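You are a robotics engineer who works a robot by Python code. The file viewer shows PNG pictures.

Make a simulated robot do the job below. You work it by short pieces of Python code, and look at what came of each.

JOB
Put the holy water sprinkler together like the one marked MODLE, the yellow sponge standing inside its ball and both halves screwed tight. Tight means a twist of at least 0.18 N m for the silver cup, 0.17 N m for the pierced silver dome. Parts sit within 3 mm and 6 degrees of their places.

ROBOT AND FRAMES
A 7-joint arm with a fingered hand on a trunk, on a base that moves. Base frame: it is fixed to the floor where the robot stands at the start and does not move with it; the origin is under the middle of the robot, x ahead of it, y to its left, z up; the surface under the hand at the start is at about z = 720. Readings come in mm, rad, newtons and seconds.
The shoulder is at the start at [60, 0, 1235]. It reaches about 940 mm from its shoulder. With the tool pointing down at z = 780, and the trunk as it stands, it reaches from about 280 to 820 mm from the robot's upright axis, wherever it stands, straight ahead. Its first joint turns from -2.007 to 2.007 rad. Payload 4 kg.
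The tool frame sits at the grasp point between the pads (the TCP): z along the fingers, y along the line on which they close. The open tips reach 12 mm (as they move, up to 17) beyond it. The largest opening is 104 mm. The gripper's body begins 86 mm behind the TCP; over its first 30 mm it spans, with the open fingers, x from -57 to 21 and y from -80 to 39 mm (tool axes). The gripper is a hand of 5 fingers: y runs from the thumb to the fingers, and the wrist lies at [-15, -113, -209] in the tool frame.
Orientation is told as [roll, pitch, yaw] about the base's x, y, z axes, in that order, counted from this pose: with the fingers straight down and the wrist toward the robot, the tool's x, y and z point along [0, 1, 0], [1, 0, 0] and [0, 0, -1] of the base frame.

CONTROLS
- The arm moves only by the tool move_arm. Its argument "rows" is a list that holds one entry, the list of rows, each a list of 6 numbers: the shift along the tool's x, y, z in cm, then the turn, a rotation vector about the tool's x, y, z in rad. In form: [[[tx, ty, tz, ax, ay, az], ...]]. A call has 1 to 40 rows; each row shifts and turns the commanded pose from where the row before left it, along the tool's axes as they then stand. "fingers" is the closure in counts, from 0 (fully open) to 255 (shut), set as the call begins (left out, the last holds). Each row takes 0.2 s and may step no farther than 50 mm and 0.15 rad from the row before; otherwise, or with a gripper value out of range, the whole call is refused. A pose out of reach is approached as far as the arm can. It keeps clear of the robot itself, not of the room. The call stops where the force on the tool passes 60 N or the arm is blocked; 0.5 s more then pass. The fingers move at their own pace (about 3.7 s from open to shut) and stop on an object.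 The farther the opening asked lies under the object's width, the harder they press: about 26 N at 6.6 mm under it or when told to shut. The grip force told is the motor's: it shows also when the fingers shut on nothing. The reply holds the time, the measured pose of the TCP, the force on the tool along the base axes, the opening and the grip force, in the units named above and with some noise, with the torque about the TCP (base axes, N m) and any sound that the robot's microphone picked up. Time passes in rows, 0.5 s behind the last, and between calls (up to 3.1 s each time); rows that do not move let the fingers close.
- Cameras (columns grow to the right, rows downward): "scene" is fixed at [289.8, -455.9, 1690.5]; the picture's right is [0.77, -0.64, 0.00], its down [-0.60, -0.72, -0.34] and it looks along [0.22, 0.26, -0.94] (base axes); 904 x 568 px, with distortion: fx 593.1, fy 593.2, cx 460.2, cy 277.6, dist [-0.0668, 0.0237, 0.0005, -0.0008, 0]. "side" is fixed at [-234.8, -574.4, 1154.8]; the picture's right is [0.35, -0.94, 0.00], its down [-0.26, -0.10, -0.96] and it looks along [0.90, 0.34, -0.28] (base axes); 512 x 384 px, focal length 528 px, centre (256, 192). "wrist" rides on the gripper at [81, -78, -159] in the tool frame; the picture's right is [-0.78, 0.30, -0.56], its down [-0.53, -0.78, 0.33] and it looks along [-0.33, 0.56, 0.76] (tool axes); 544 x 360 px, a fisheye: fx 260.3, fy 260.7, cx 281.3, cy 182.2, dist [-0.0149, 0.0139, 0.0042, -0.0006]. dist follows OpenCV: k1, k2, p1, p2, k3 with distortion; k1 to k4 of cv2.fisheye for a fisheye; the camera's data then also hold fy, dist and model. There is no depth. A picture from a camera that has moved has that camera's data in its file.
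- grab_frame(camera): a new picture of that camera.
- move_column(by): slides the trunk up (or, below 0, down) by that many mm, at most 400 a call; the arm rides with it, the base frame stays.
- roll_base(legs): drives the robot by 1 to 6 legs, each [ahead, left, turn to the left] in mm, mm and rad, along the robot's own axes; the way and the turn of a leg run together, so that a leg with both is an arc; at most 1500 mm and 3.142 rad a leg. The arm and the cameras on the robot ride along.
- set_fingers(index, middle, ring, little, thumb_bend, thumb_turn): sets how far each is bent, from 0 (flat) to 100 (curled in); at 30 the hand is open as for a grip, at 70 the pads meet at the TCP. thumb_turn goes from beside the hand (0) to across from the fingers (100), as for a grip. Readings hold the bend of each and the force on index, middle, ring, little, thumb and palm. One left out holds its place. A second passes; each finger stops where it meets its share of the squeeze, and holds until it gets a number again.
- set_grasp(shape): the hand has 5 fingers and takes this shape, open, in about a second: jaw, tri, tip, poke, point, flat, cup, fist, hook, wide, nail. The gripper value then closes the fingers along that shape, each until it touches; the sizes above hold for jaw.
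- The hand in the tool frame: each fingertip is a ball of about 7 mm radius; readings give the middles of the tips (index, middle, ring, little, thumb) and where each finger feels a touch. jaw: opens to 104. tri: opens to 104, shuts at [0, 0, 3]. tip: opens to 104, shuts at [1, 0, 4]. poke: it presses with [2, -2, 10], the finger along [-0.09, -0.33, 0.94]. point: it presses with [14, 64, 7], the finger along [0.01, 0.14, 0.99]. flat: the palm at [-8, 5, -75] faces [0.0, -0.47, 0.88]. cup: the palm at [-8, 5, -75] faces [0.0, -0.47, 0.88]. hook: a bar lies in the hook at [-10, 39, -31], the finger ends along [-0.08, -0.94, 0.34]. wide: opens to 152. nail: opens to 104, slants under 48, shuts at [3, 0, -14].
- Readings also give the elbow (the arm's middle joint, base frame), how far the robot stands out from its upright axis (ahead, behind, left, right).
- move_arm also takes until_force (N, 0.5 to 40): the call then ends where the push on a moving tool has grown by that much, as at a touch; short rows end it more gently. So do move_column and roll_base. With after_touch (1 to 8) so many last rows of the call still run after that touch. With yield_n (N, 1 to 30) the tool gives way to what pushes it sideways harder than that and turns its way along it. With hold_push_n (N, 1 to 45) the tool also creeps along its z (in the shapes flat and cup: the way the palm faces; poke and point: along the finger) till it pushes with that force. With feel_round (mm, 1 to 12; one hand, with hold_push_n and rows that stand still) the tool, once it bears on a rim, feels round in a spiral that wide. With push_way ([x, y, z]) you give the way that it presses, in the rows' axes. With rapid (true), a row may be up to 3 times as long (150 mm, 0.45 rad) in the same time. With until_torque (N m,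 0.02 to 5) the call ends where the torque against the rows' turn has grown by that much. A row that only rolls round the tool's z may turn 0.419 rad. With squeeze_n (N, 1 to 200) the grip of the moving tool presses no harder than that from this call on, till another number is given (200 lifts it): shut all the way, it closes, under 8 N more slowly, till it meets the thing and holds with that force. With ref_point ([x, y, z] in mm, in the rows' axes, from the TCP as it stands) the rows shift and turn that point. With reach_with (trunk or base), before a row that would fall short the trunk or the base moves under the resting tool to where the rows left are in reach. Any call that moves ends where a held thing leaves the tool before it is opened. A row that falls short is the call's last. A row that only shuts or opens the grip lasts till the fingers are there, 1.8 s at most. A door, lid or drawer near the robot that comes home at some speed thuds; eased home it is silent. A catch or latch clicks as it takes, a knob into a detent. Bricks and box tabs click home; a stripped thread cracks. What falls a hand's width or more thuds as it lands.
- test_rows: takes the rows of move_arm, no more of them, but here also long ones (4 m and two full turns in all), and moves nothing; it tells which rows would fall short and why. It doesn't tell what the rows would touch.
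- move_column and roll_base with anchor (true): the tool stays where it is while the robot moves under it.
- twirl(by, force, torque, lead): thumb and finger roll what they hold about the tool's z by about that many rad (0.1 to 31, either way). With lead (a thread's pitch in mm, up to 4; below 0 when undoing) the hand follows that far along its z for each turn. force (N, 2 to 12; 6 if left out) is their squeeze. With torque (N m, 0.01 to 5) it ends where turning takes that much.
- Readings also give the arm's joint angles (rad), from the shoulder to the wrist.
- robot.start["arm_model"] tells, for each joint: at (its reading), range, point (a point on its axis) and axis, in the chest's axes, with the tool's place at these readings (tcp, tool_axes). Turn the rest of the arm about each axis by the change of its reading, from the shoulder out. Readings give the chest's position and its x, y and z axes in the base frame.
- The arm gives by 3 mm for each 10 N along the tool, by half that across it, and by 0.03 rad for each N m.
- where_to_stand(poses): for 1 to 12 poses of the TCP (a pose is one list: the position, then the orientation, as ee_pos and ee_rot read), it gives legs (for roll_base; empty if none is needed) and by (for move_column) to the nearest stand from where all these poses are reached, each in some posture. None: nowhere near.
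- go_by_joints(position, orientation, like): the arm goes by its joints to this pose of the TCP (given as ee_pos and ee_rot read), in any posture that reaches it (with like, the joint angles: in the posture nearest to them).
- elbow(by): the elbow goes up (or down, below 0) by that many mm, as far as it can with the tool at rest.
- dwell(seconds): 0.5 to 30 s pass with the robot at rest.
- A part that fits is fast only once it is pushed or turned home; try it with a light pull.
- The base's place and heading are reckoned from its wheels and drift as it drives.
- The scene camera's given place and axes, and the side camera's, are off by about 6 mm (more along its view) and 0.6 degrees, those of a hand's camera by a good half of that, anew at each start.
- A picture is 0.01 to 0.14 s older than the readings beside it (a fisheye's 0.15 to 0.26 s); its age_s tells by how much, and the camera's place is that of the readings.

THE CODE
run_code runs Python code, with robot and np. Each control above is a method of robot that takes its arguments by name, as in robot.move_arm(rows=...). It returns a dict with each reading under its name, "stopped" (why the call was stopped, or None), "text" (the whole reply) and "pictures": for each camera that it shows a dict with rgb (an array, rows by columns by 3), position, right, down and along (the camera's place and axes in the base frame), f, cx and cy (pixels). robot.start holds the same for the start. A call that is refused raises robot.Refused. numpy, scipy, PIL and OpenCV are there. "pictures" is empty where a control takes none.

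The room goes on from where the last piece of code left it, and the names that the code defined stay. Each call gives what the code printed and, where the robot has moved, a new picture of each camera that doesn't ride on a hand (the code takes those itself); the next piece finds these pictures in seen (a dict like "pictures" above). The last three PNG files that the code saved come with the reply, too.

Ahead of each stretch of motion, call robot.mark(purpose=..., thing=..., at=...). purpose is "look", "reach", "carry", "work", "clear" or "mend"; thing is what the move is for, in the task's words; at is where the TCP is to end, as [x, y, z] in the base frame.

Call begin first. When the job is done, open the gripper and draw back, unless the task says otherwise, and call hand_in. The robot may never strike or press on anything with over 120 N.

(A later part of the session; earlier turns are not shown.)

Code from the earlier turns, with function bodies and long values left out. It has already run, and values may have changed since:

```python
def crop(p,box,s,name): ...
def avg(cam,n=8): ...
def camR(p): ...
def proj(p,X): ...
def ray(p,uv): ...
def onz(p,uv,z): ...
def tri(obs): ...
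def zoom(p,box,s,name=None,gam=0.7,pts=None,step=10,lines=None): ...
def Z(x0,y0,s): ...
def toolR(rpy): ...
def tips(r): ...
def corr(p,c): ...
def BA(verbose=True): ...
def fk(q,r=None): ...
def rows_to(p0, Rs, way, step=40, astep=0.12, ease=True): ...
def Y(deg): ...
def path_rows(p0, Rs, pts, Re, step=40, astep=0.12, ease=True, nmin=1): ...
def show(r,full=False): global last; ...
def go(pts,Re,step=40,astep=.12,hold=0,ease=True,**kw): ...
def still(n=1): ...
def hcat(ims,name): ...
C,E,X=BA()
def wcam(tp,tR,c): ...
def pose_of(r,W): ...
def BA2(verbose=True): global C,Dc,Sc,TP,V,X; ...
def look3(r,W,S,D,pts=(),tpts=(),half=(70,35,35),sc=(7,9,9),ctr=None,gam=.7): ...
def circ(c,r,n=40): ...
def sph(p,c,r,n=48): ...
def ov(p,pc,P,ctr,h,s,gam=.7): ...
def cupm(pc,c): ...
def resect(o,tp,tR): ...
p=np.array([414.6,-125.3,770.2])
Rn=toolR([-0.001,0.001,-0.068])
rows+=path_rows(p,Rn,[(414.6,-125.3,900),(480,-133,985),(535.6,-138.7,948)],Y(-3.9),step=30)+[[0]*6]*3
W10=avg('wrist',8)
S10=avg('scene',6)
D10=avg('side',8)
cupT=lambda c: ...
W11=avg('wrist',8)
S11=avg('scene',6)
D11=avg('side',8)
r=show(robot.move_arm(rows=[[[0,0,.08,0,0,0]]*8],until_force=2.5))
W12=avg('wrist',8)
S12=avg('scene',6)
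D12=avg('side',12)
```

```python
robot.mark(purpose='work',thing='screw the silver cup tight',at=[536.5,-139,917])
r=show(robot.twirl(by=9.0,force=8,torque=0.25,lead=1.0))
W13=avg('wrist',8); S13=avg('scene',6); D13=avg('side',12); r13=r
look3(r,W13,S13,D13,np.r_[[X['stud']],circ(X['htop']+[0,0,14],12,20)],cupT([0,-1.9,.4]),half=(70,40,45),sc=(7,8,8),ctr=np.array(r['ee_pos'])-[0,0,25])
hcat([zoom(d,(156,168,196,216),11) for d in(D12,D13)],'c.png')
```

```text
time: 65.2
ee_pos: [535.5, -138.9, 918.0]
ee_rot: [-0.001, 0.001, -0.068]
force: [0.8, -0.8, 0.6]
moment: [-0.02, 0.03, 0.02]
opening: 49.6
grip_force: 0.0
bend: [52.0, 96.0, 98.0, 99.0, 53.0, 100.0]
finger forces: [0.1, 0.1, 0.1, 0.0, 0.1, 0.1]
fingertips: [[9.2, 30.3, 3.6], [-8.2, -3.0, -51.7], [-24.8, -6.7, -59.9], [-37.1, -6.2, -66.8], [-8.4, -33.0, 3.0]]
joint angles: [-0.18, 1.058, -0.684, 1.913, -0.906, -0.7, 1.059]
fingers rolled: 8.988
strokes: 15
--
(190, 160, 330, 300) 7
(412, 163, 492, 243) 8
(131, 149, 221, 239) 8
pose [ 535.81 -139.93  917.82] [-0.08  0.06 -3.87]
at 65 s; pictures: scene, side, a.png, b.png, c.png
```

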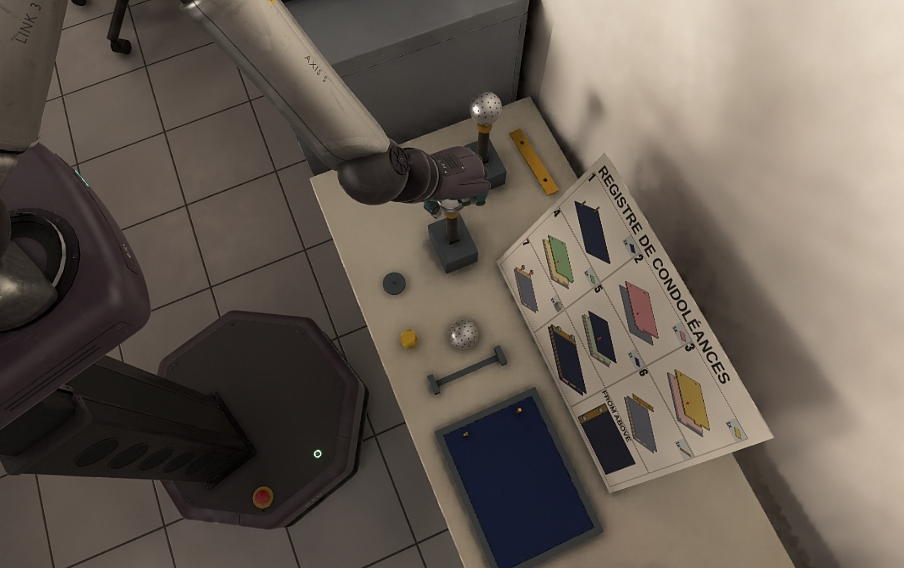

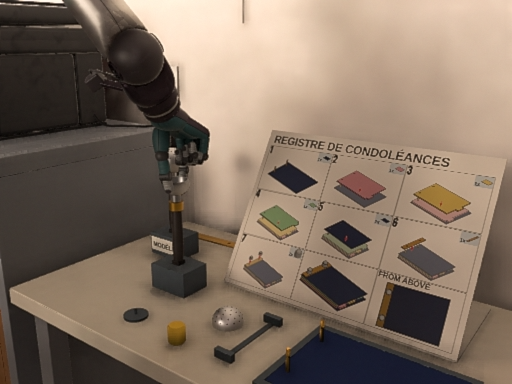

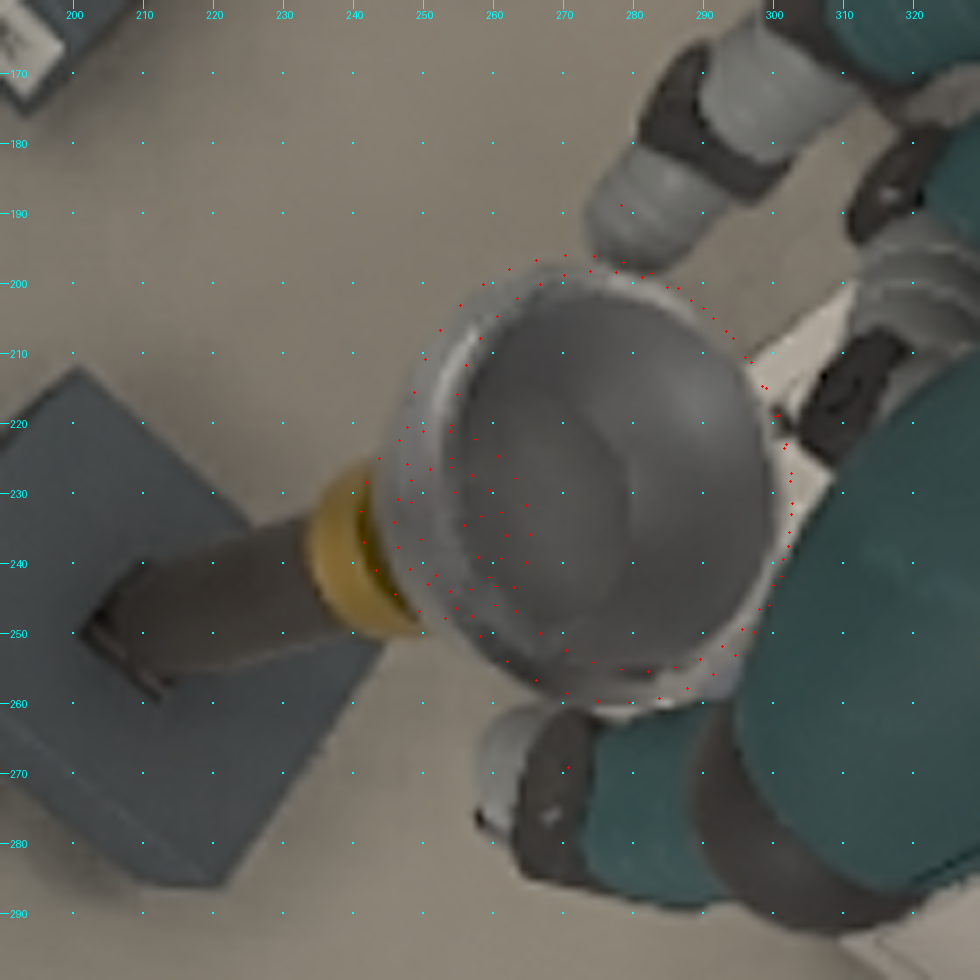

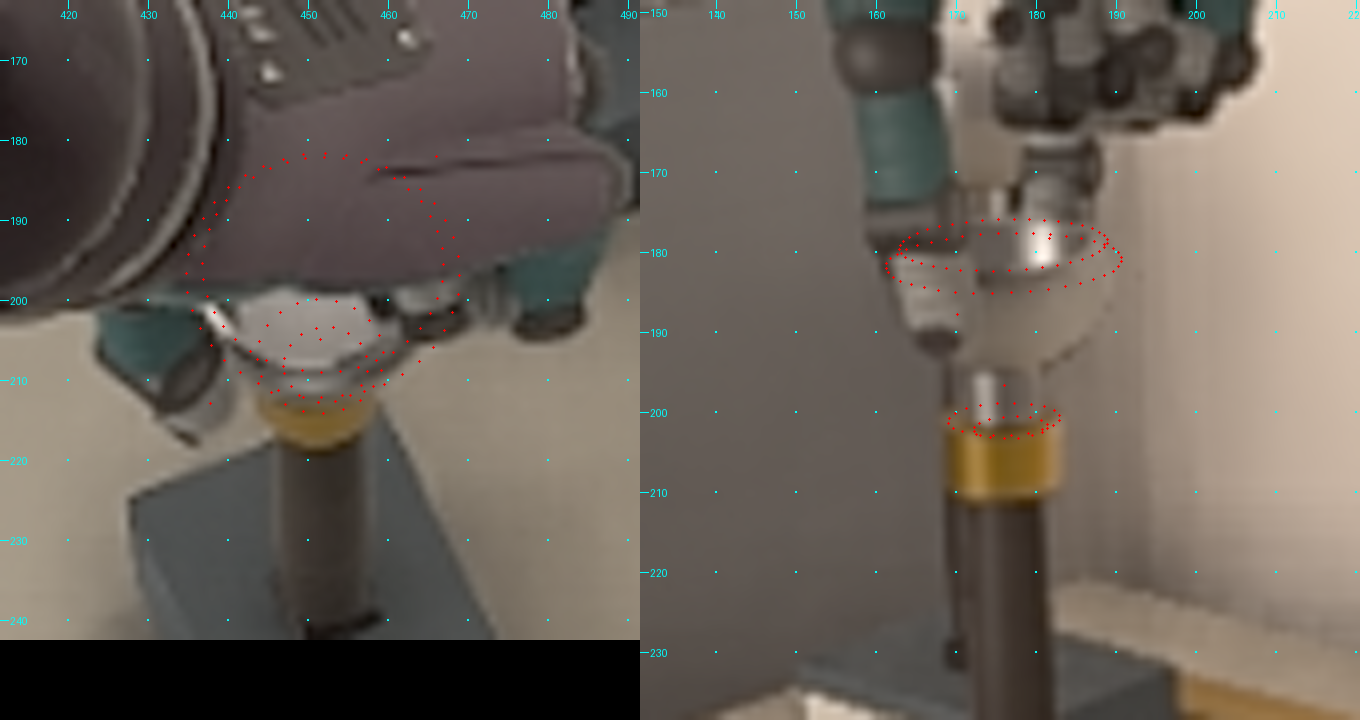

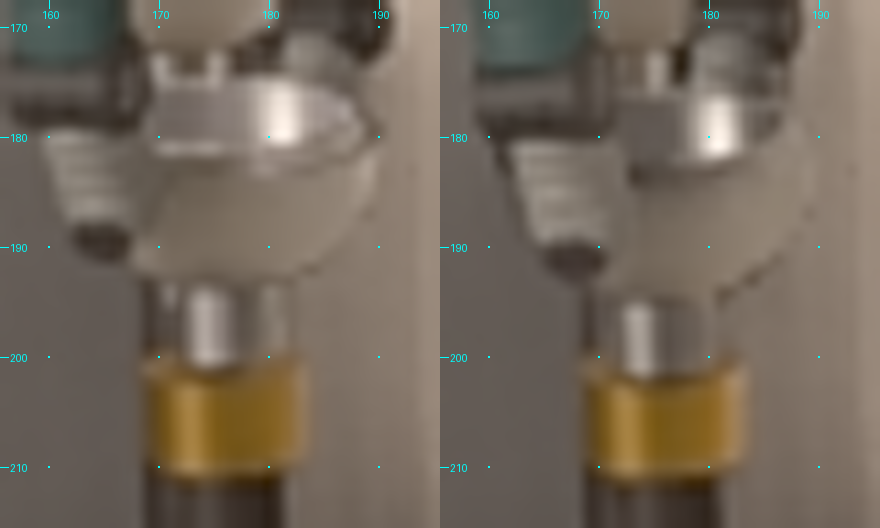

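```python
r=show(robot.twirl(by=6.0,force=8,torque=0.25,lead=1.5),True)
W14=avg('wrist',8); S14=avg('scene',6); D14=avg('side',12); r14=r
look3(r,W14,S14,D14,np.r_[[X['stud']],circ(X['htop']+[0,0,14],12,20)],cupT([0,-1.9,.4]),half=(70,40,45),sc=(7,8,8),ctr=np.array(r['ee_pos'])-[0,0,25])
hcat([zoom(d,(156,168,196,216),11) for d in(D12,D13,D14)],'c.png')
```

```text
time: 87.8
ee_pos: [536.6, -139.1, 916.3]
ee_rot: [-0.001, 0.001, -0.068]
force: [1.2, -0.1, -1.1]
mean force: [-0.1, -0.08, -0.11]
moment: [0.0, 0.02, 0.03]
opening: 41.3
grip_force: 0.0
shape: tip
bend: [51.0, 95.0, 97.0, 98.0, 58.0, 100.0]
finger forces: [0.0, 0.0, 0.0, 0.0, 0.1, 0.0]
fingertips: [[11.6, 31.1, 3.0], [-8.2, -3.0, -51.7], [-25.1, -5.3, -57.9], [-37.2, -7.1, -64.9], [-10.4, -31.3, 3.0]]
joint angles: [-0.18, 1.063, -0.682, 1.909, -0.902, -0.698, 1.058]
elbow: [360.9, 55.0, 1405.5]
trunk travel left (down, up): [-816.0, 174.0]
robot x, y, heading: [-1.5, -2.5, 0.002]
stands out: [591.0, 276.0, 276.0, 276.0]
chest position: [3.1, 0.3, 1235.2]
chest axes: [[1.0, 0.0, -0.0017], [0.0, 1.0, -0.0005], [0.0017, 0.0005, 1.0]]
fingers rolled: 6.004
strokes: 10
(192, 160, 332, 300) 7
(413, 163, 493, 243) 8
(132, 150, 222, 240) 8
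pose [ 536.32 -138.48  916.1 ] [-0.07  0.08 -3.83]
at 88 s; pictures: scene, side, a.png, b.png, c.png
```

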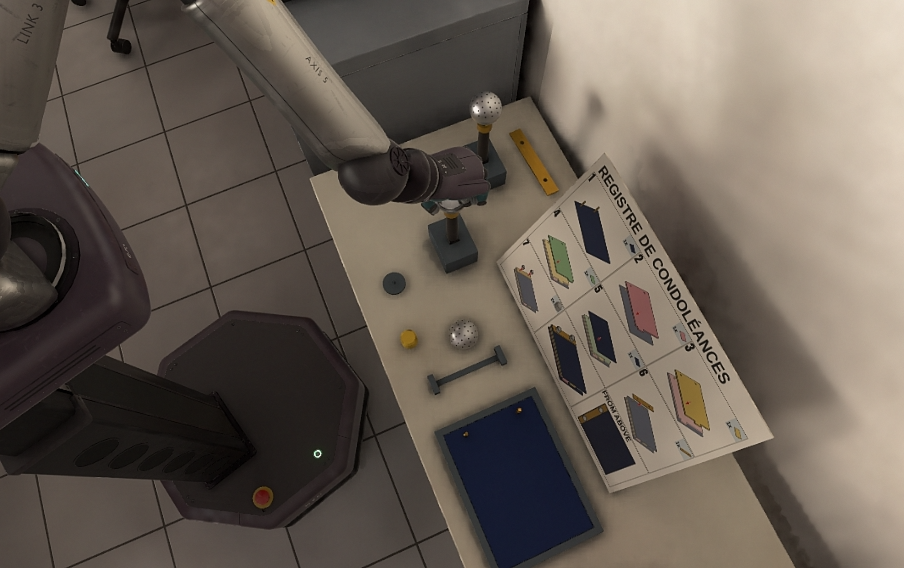

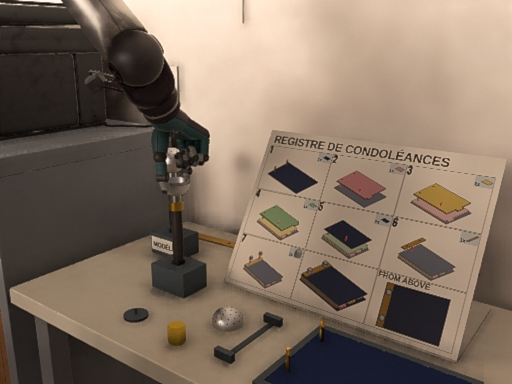

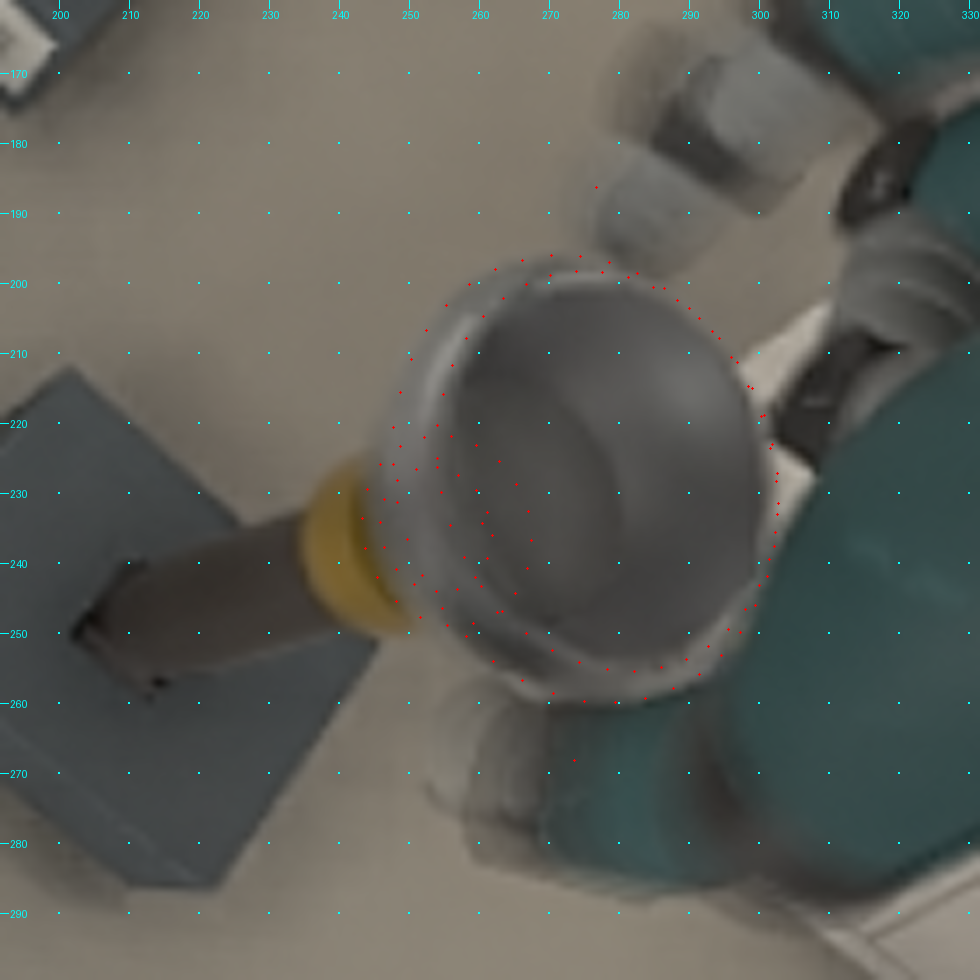

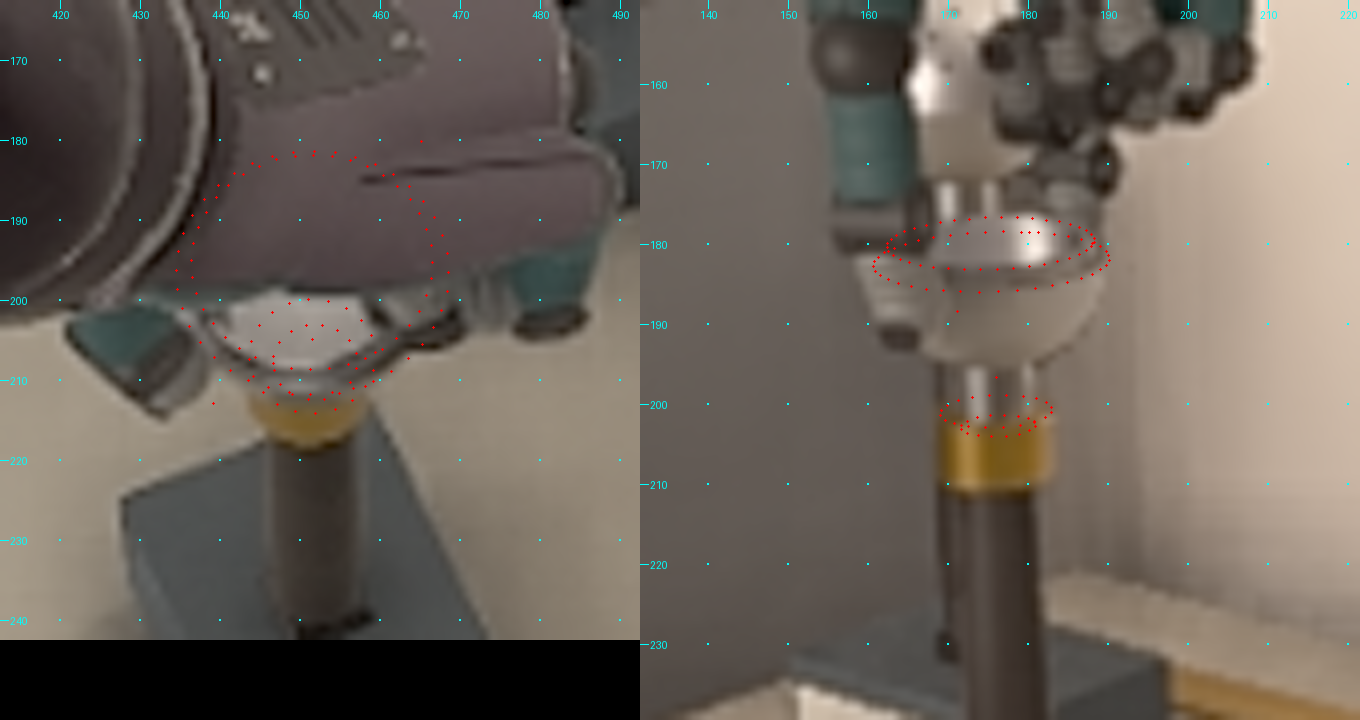

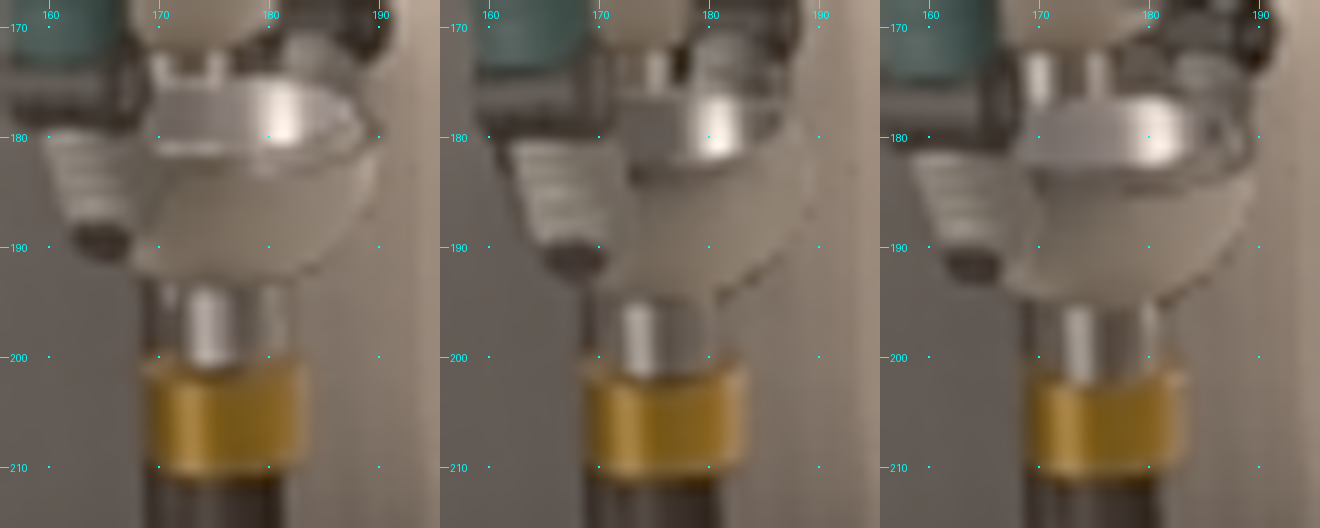

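```python
r=show(robot.twirl(by=4.0,force=10,torque=0.25,lead=1.0),True)
W15=avg('wrist',8); S15=avg('scene',6); D15=avg('side',12); r15=r
look3(r,W15,S15,D15,np.r_[[X['stud']],circ(X['htop']+[0,0,14],12,20)],cupT([0,-1.9,.4]),half=(70,40,45),sc=(7,8,8),ctr=np.array(r['ee_pos'])-[0,0,25])
hcat([zoom(d,(156,168,196,216),11) for d in(D13,D14,D15)],'c.png')
```

```text
time: 113.7
ee_pos: [533.4, -139.1, 913.4]
ee_rot: [0.002, 0.004, -0.631]
force: [-0.2, 0.5, -0.3]
mean force: [-0.01, 0.16, -0.43]
moment: [-0.01, 0.0, -0.03]
opening: 57.4
grip_force: 0.0
shape: tip
bend: [48.0, 93.0, 96.0, 97.0, 48.0, 100.0]
finger forces: [0.0, 0.1, 0.0, 0.1, 0.0, 0.0]
fingertips: [[-0.6, 34.5, 4.2], [-7.5, -4.1, -48.2], [-25.1, -7.3, -56.6], [-36.3, -7.9, -62.3], [0.1, -36.7, 3.3]]
joint angles: [-0.305, 1.038, -0.634, 1.93, -0.468, -0.288, 1.211]
elbow: [350.5, 90.7, 1413.1]
trunk travel left (down, up): [-816.0, 174.0]
robot x, y, heading: [-1.5, -2.5, 0.002]
stands out: [585.0, 276.0, 276.0, 276.0]
chest position: [3.1, 0.5, 1235.2]
chest axes: [[1.0, 0.0, -0.0017], [0.0, 1.0, -0.0007], [0.0017, 0.0007, 1.0]]
fingers rolled: 2.548
strokes: 5
stopped: the twist at the wrist rose to the torque asked for
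(191, 161, 331, 301) 7
(411, 165, 491, 245) 8
(131, 152, 221, 242) 8
pose [ 534.01 -139.21  913.82] [  0.1    0.24 -36.17]
at 114 s; pictures: scene, side, a.png, b.png, c.png
```

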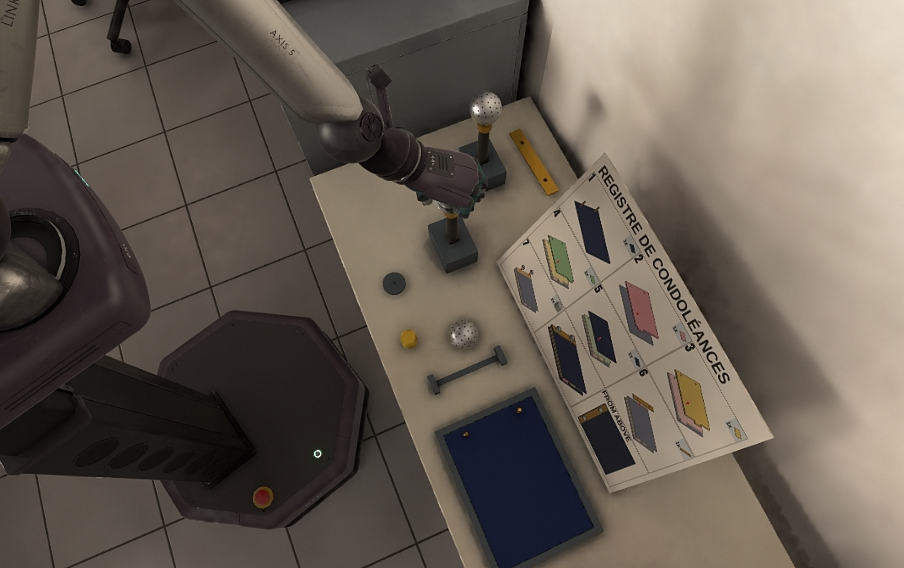

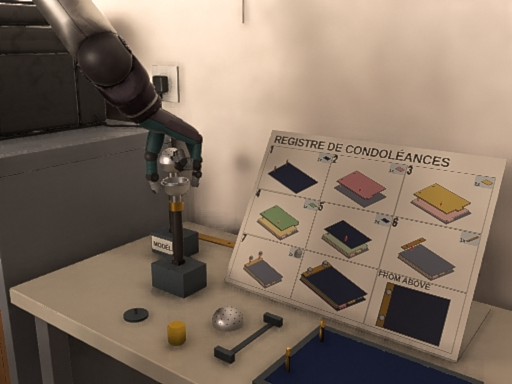

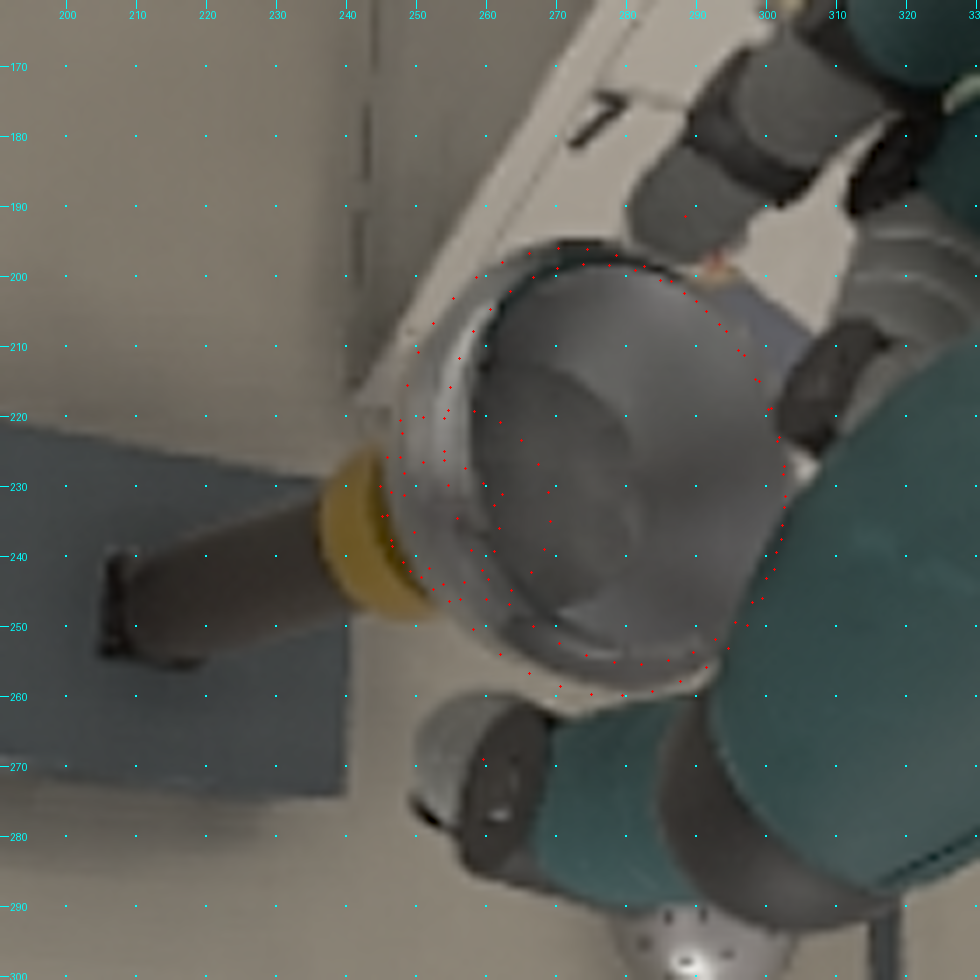

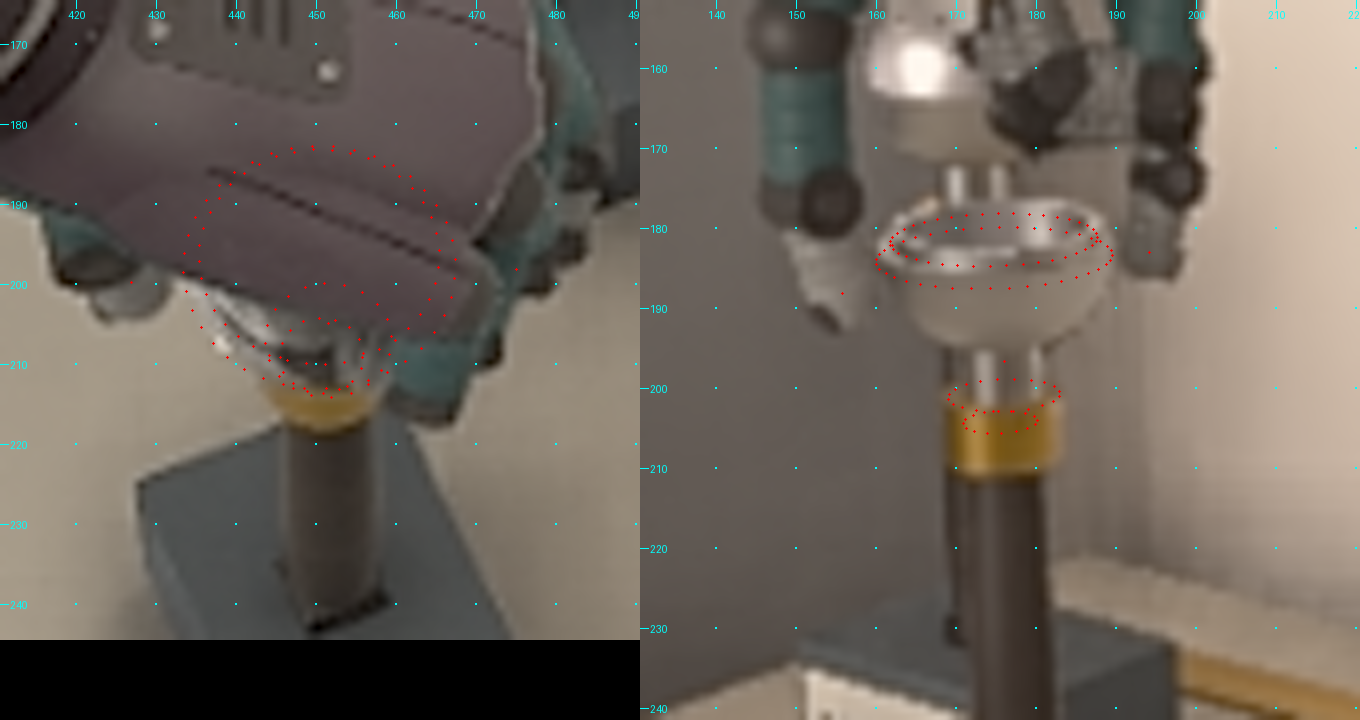

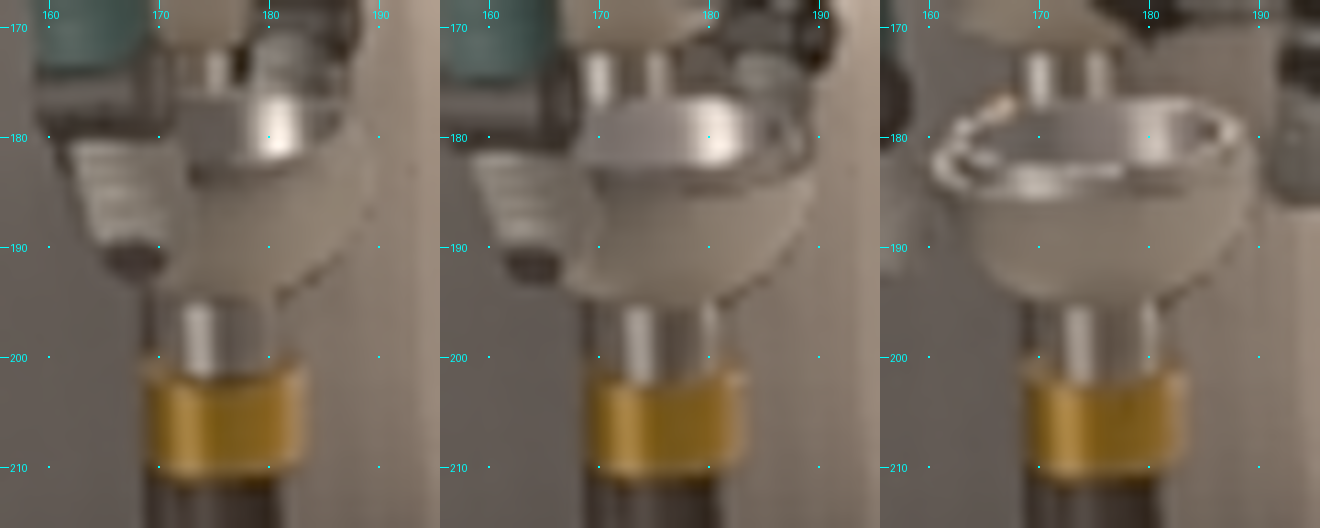

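```python
Ry=Y(-36); sp=np.array([371.1,-222.9,748.8])
tg=sp-Ry@[0.3,-2.0,0]; tg[2]=747.2
robot.mark(purpose='clear',thing='silver cup',at=[534,-139,945])
r=show(robot.move_arm(rows=[[[0,0,-.8,0,0,0],[0,0,-1.6,0,0,0]]]))
robot.mark(purpose='reach',thing='yellow sponge',at=[float(v) for v in tg])
last=dict(r); last['ee_pos']=[534.0,-139.2,937.7]; last['ee_rot']=[0.002,0.004,-0.631]
r=go([(530,-141,975),(tg[0]+5,tg[1],930),(tg[0],tg[1],778)],Ry,step=35,fingers=150,hold=3)
W16=avg('wrist',8); S16=avg('scene',4); D16=avg('side',8); r16=r
spm=lambda c:np.r_[circ(c,11,24),circ(c-[0,0,2],13,24),circ(c-[0,0,25.3],13,24)]
look3(r,W16,S16,D16,spm(sp),half=(60,40,45),sc=(8,8,8),ctr=sp+[0,0,10])
zoom(W16,(0,0,544,360),2.5,'c.png',step=40,pts=proj(wcam(*pose_of(r,W16),C['wrist']),np.r_[np.array(list(X.values())),circ([447,-272,721.5],25)]))
print(tg)
```

```text
time: 114.6
ee_pos: [535.9, -137.8, 936.9]
ee_rot: [0.002, 0.003, -0.631]
force: [-0.2, 0.2, -0.5]
moment: [-0.02, -0.01, 0.02]
opening: 57.4
grip_force: 0.0
bend: [48.0, 93.0, 95.0, 96.0, 48.0, 100.0]
finger forces: [0.1, 0.0, 0.1, 0.1, 0.0, 0.0]
fingertips: [[-0.6, 34.5, 4.2], [-7.5, -4.1, -48.2], [-24.6, -6.9, -55.4], [-36.5, -7.8, -61.5], [0.1, -36.7, 3.3]]
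joint angles: [-0.297, 0.956, -0.623, 1.95, -0.504, -0.241, 1.199]
joints allow a turn about the tool's z of: [3.142, -6.283]
--
time: 117.7
ee_pos: [371.3, -223.0, 777.6]
ee_rot: [0.002, 0.004, -0.631]
force: [0.8, 0.0, 0.3]
mean force: [-0.08, -0.2, -0.56]
moment: [0.01, 0.0, -0.02]
opening: 44.0
grip_force: 0.1
bend: [53.0, 93.0, 95.0, 96.0, 53.0, 100.0]
finger forces: [0.0, 0.0, 0.0, 0.1, 0.0, 0.0]
fingertips: [[0.2, 28.3, 3.4], [-7.5, -4.1, -48.2], [-24.6, -6.9, -55.4], [-37.0, -8.3, -62.5], [0.2, -30.4, 3.2]]
joint angles: [-0.026, 1.517, -0.593, 2.04, -0.201, -0.93, 0.941]
joints allow a turn about the tool's z of: [3.84, -2.618]
--
(205, 170, 325, 290) 8
(367, 294, 447, 374) 8
(130, 272, 220, 362) 8
pose [ 371.87 -222.73  778.3 ] [  0.12   0.23 -36.16]
[ 372.54 -224.32  747.2 ]
at 118 s; pictures: scene, side, a.png, b.png, c.png
```

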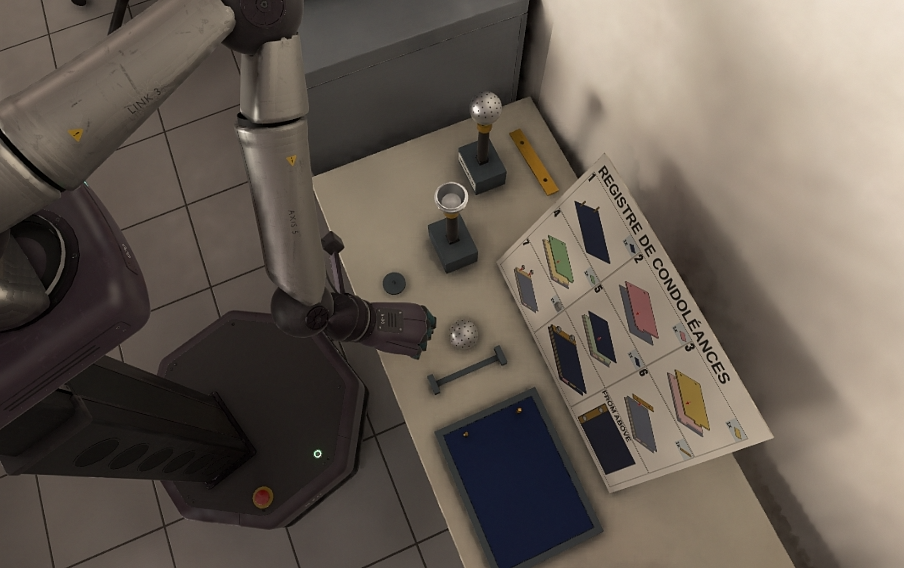

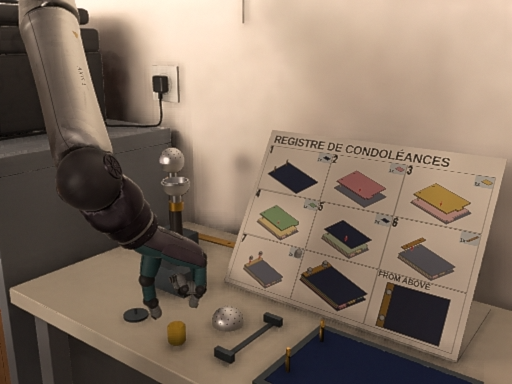

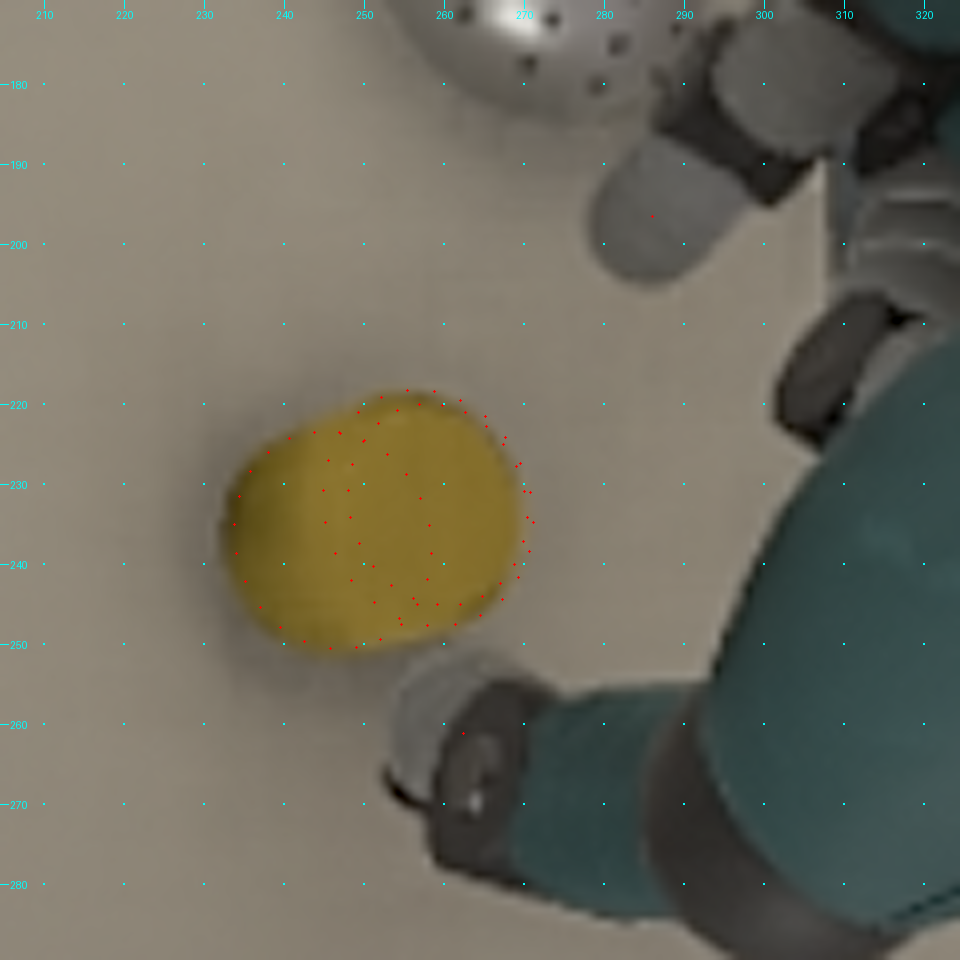

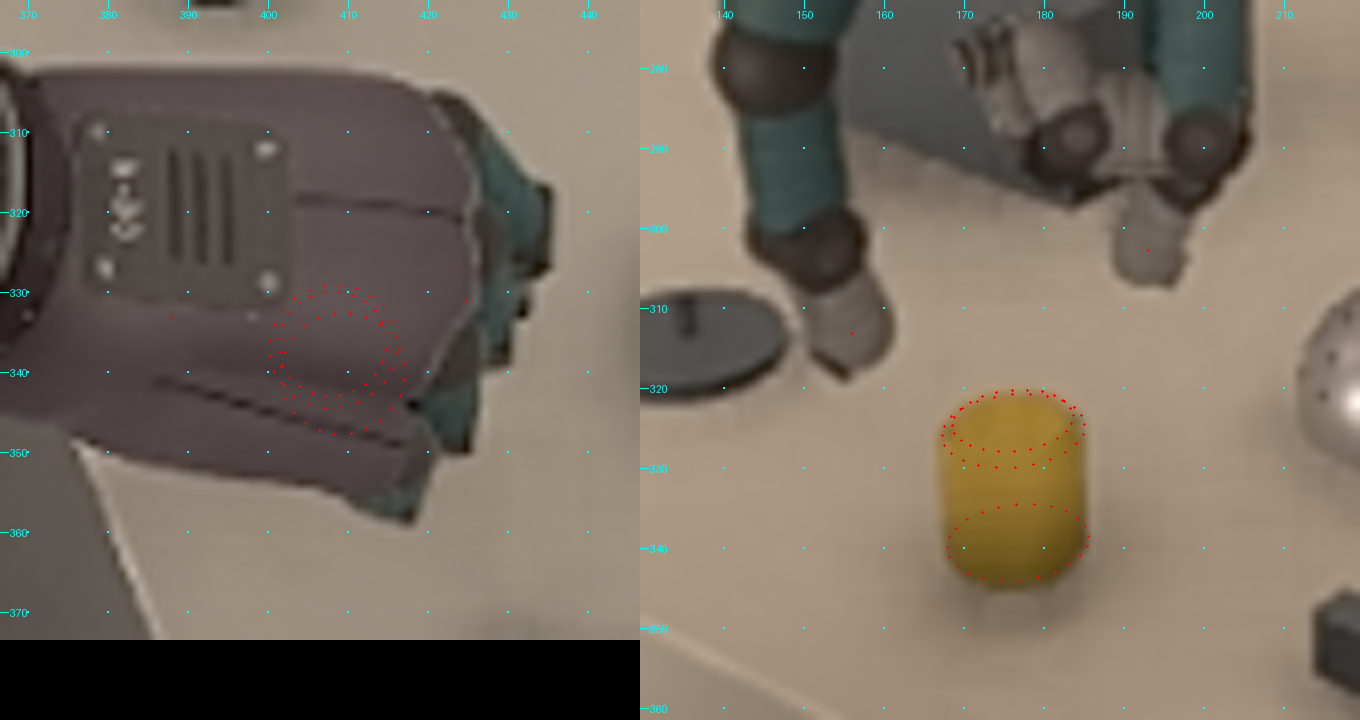

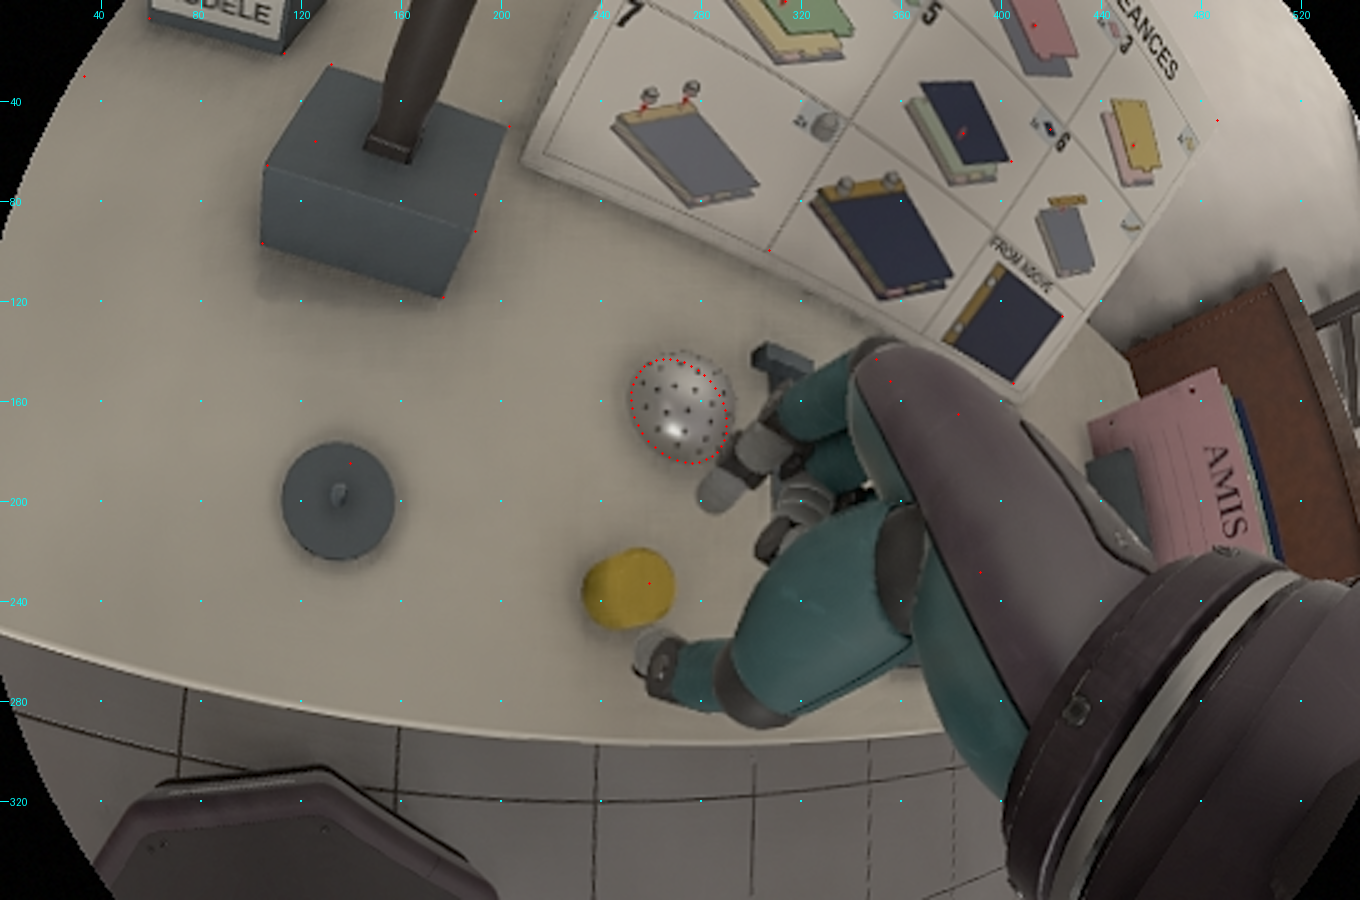

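```python
r=show(robot.move_arm(rows=[[[0,.02,.7,0,0,0],[0,.02,1.1,0,0,0],[0,.01,.9,0,0,0],[0,0,.42,0,0,0]]]))
r=show(robot.move_arm(rows=[[[0]*6]],fingers=255,squeeze_n=4))
W17=avg('wrist',8); S17=avg('scene',4); D17=avg('side',8); r17=r
look3(r,W17,S17,D17,spm(sp),half=(60,40,45),sc=(8,8,8),ctr=sp)
```

```text
time: 119.0
ee_pos: [373.8, -225.2, 746.3]
ee_rot: [0.002, 0.004, -0.631]
force: [-0.3, -0.1, 1.0]
moment: [0.0, -0.02, 0.0]
opening: 44.0
grip_force: 0.0
bend: [53.0, 93.0, 95.0, 96.0, 53.0, 100.0]
finger forces: [0.0, 0.0, 0.1, 0.0, 0.0, 0.0]
fingertips: [[0.2, 28.3, 3.4], [-7.5, -4.1, -48.2], [-24.6, -6.9, -55.4], [-37.0, -8.3, -62.5], [0.2, -30.4, 3.2]]
joint angles: [-0.007, 1.599, -0.564, 1.958, -0.15, -0.925, 0.923]
joints allow a turn about the tool's z of: [3.84, -2.094]
--
time: 120.8
ee_pos: [373.9, -225.2, 746.5]
ee_rot: [0.002, 0.003, -0.631]
force: [0.1, -0.3, 0.7]
mean force: [-0.17, 0.09, 0.28]
moment: [0.03, -0.02, 0.03]
opening: 20.2
grip_force: 4.0
bend: [61.0, 97.0, 98.0, 100.0, 62.0, 100.0]
finger forces: [3.8, 0.0, 0.0, 0.1, 3.7, 0.0]
fingertips: [[0.6, 17.8, 4.0], [-7.9, -3.0, -54.0], [-24.9, -7.5, -60.4], [-36.2, -8.1, -66.9], [0.3, -20.2, 2.8]]
touch: [[0.1, 12.4, 4.5], -, -, -, [1.6, -14.1, 3.0]]
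joint angles: [-0.007, 1.597, -0.564, 1.958, -0.15, -0.925, 0.923]
joints allow a turn about the tool's z of: [3.84, -2.094]
--
(217, 168, 337, 288) 8
(368, 296, 448, 376) 8
(131, 279, 221, 369) 8
pose [ 373.5  -225.28  746.7 ] [  0.06   0.2  -36.15]
at 121 s; pictures: scene, side, a.png, b.png
```

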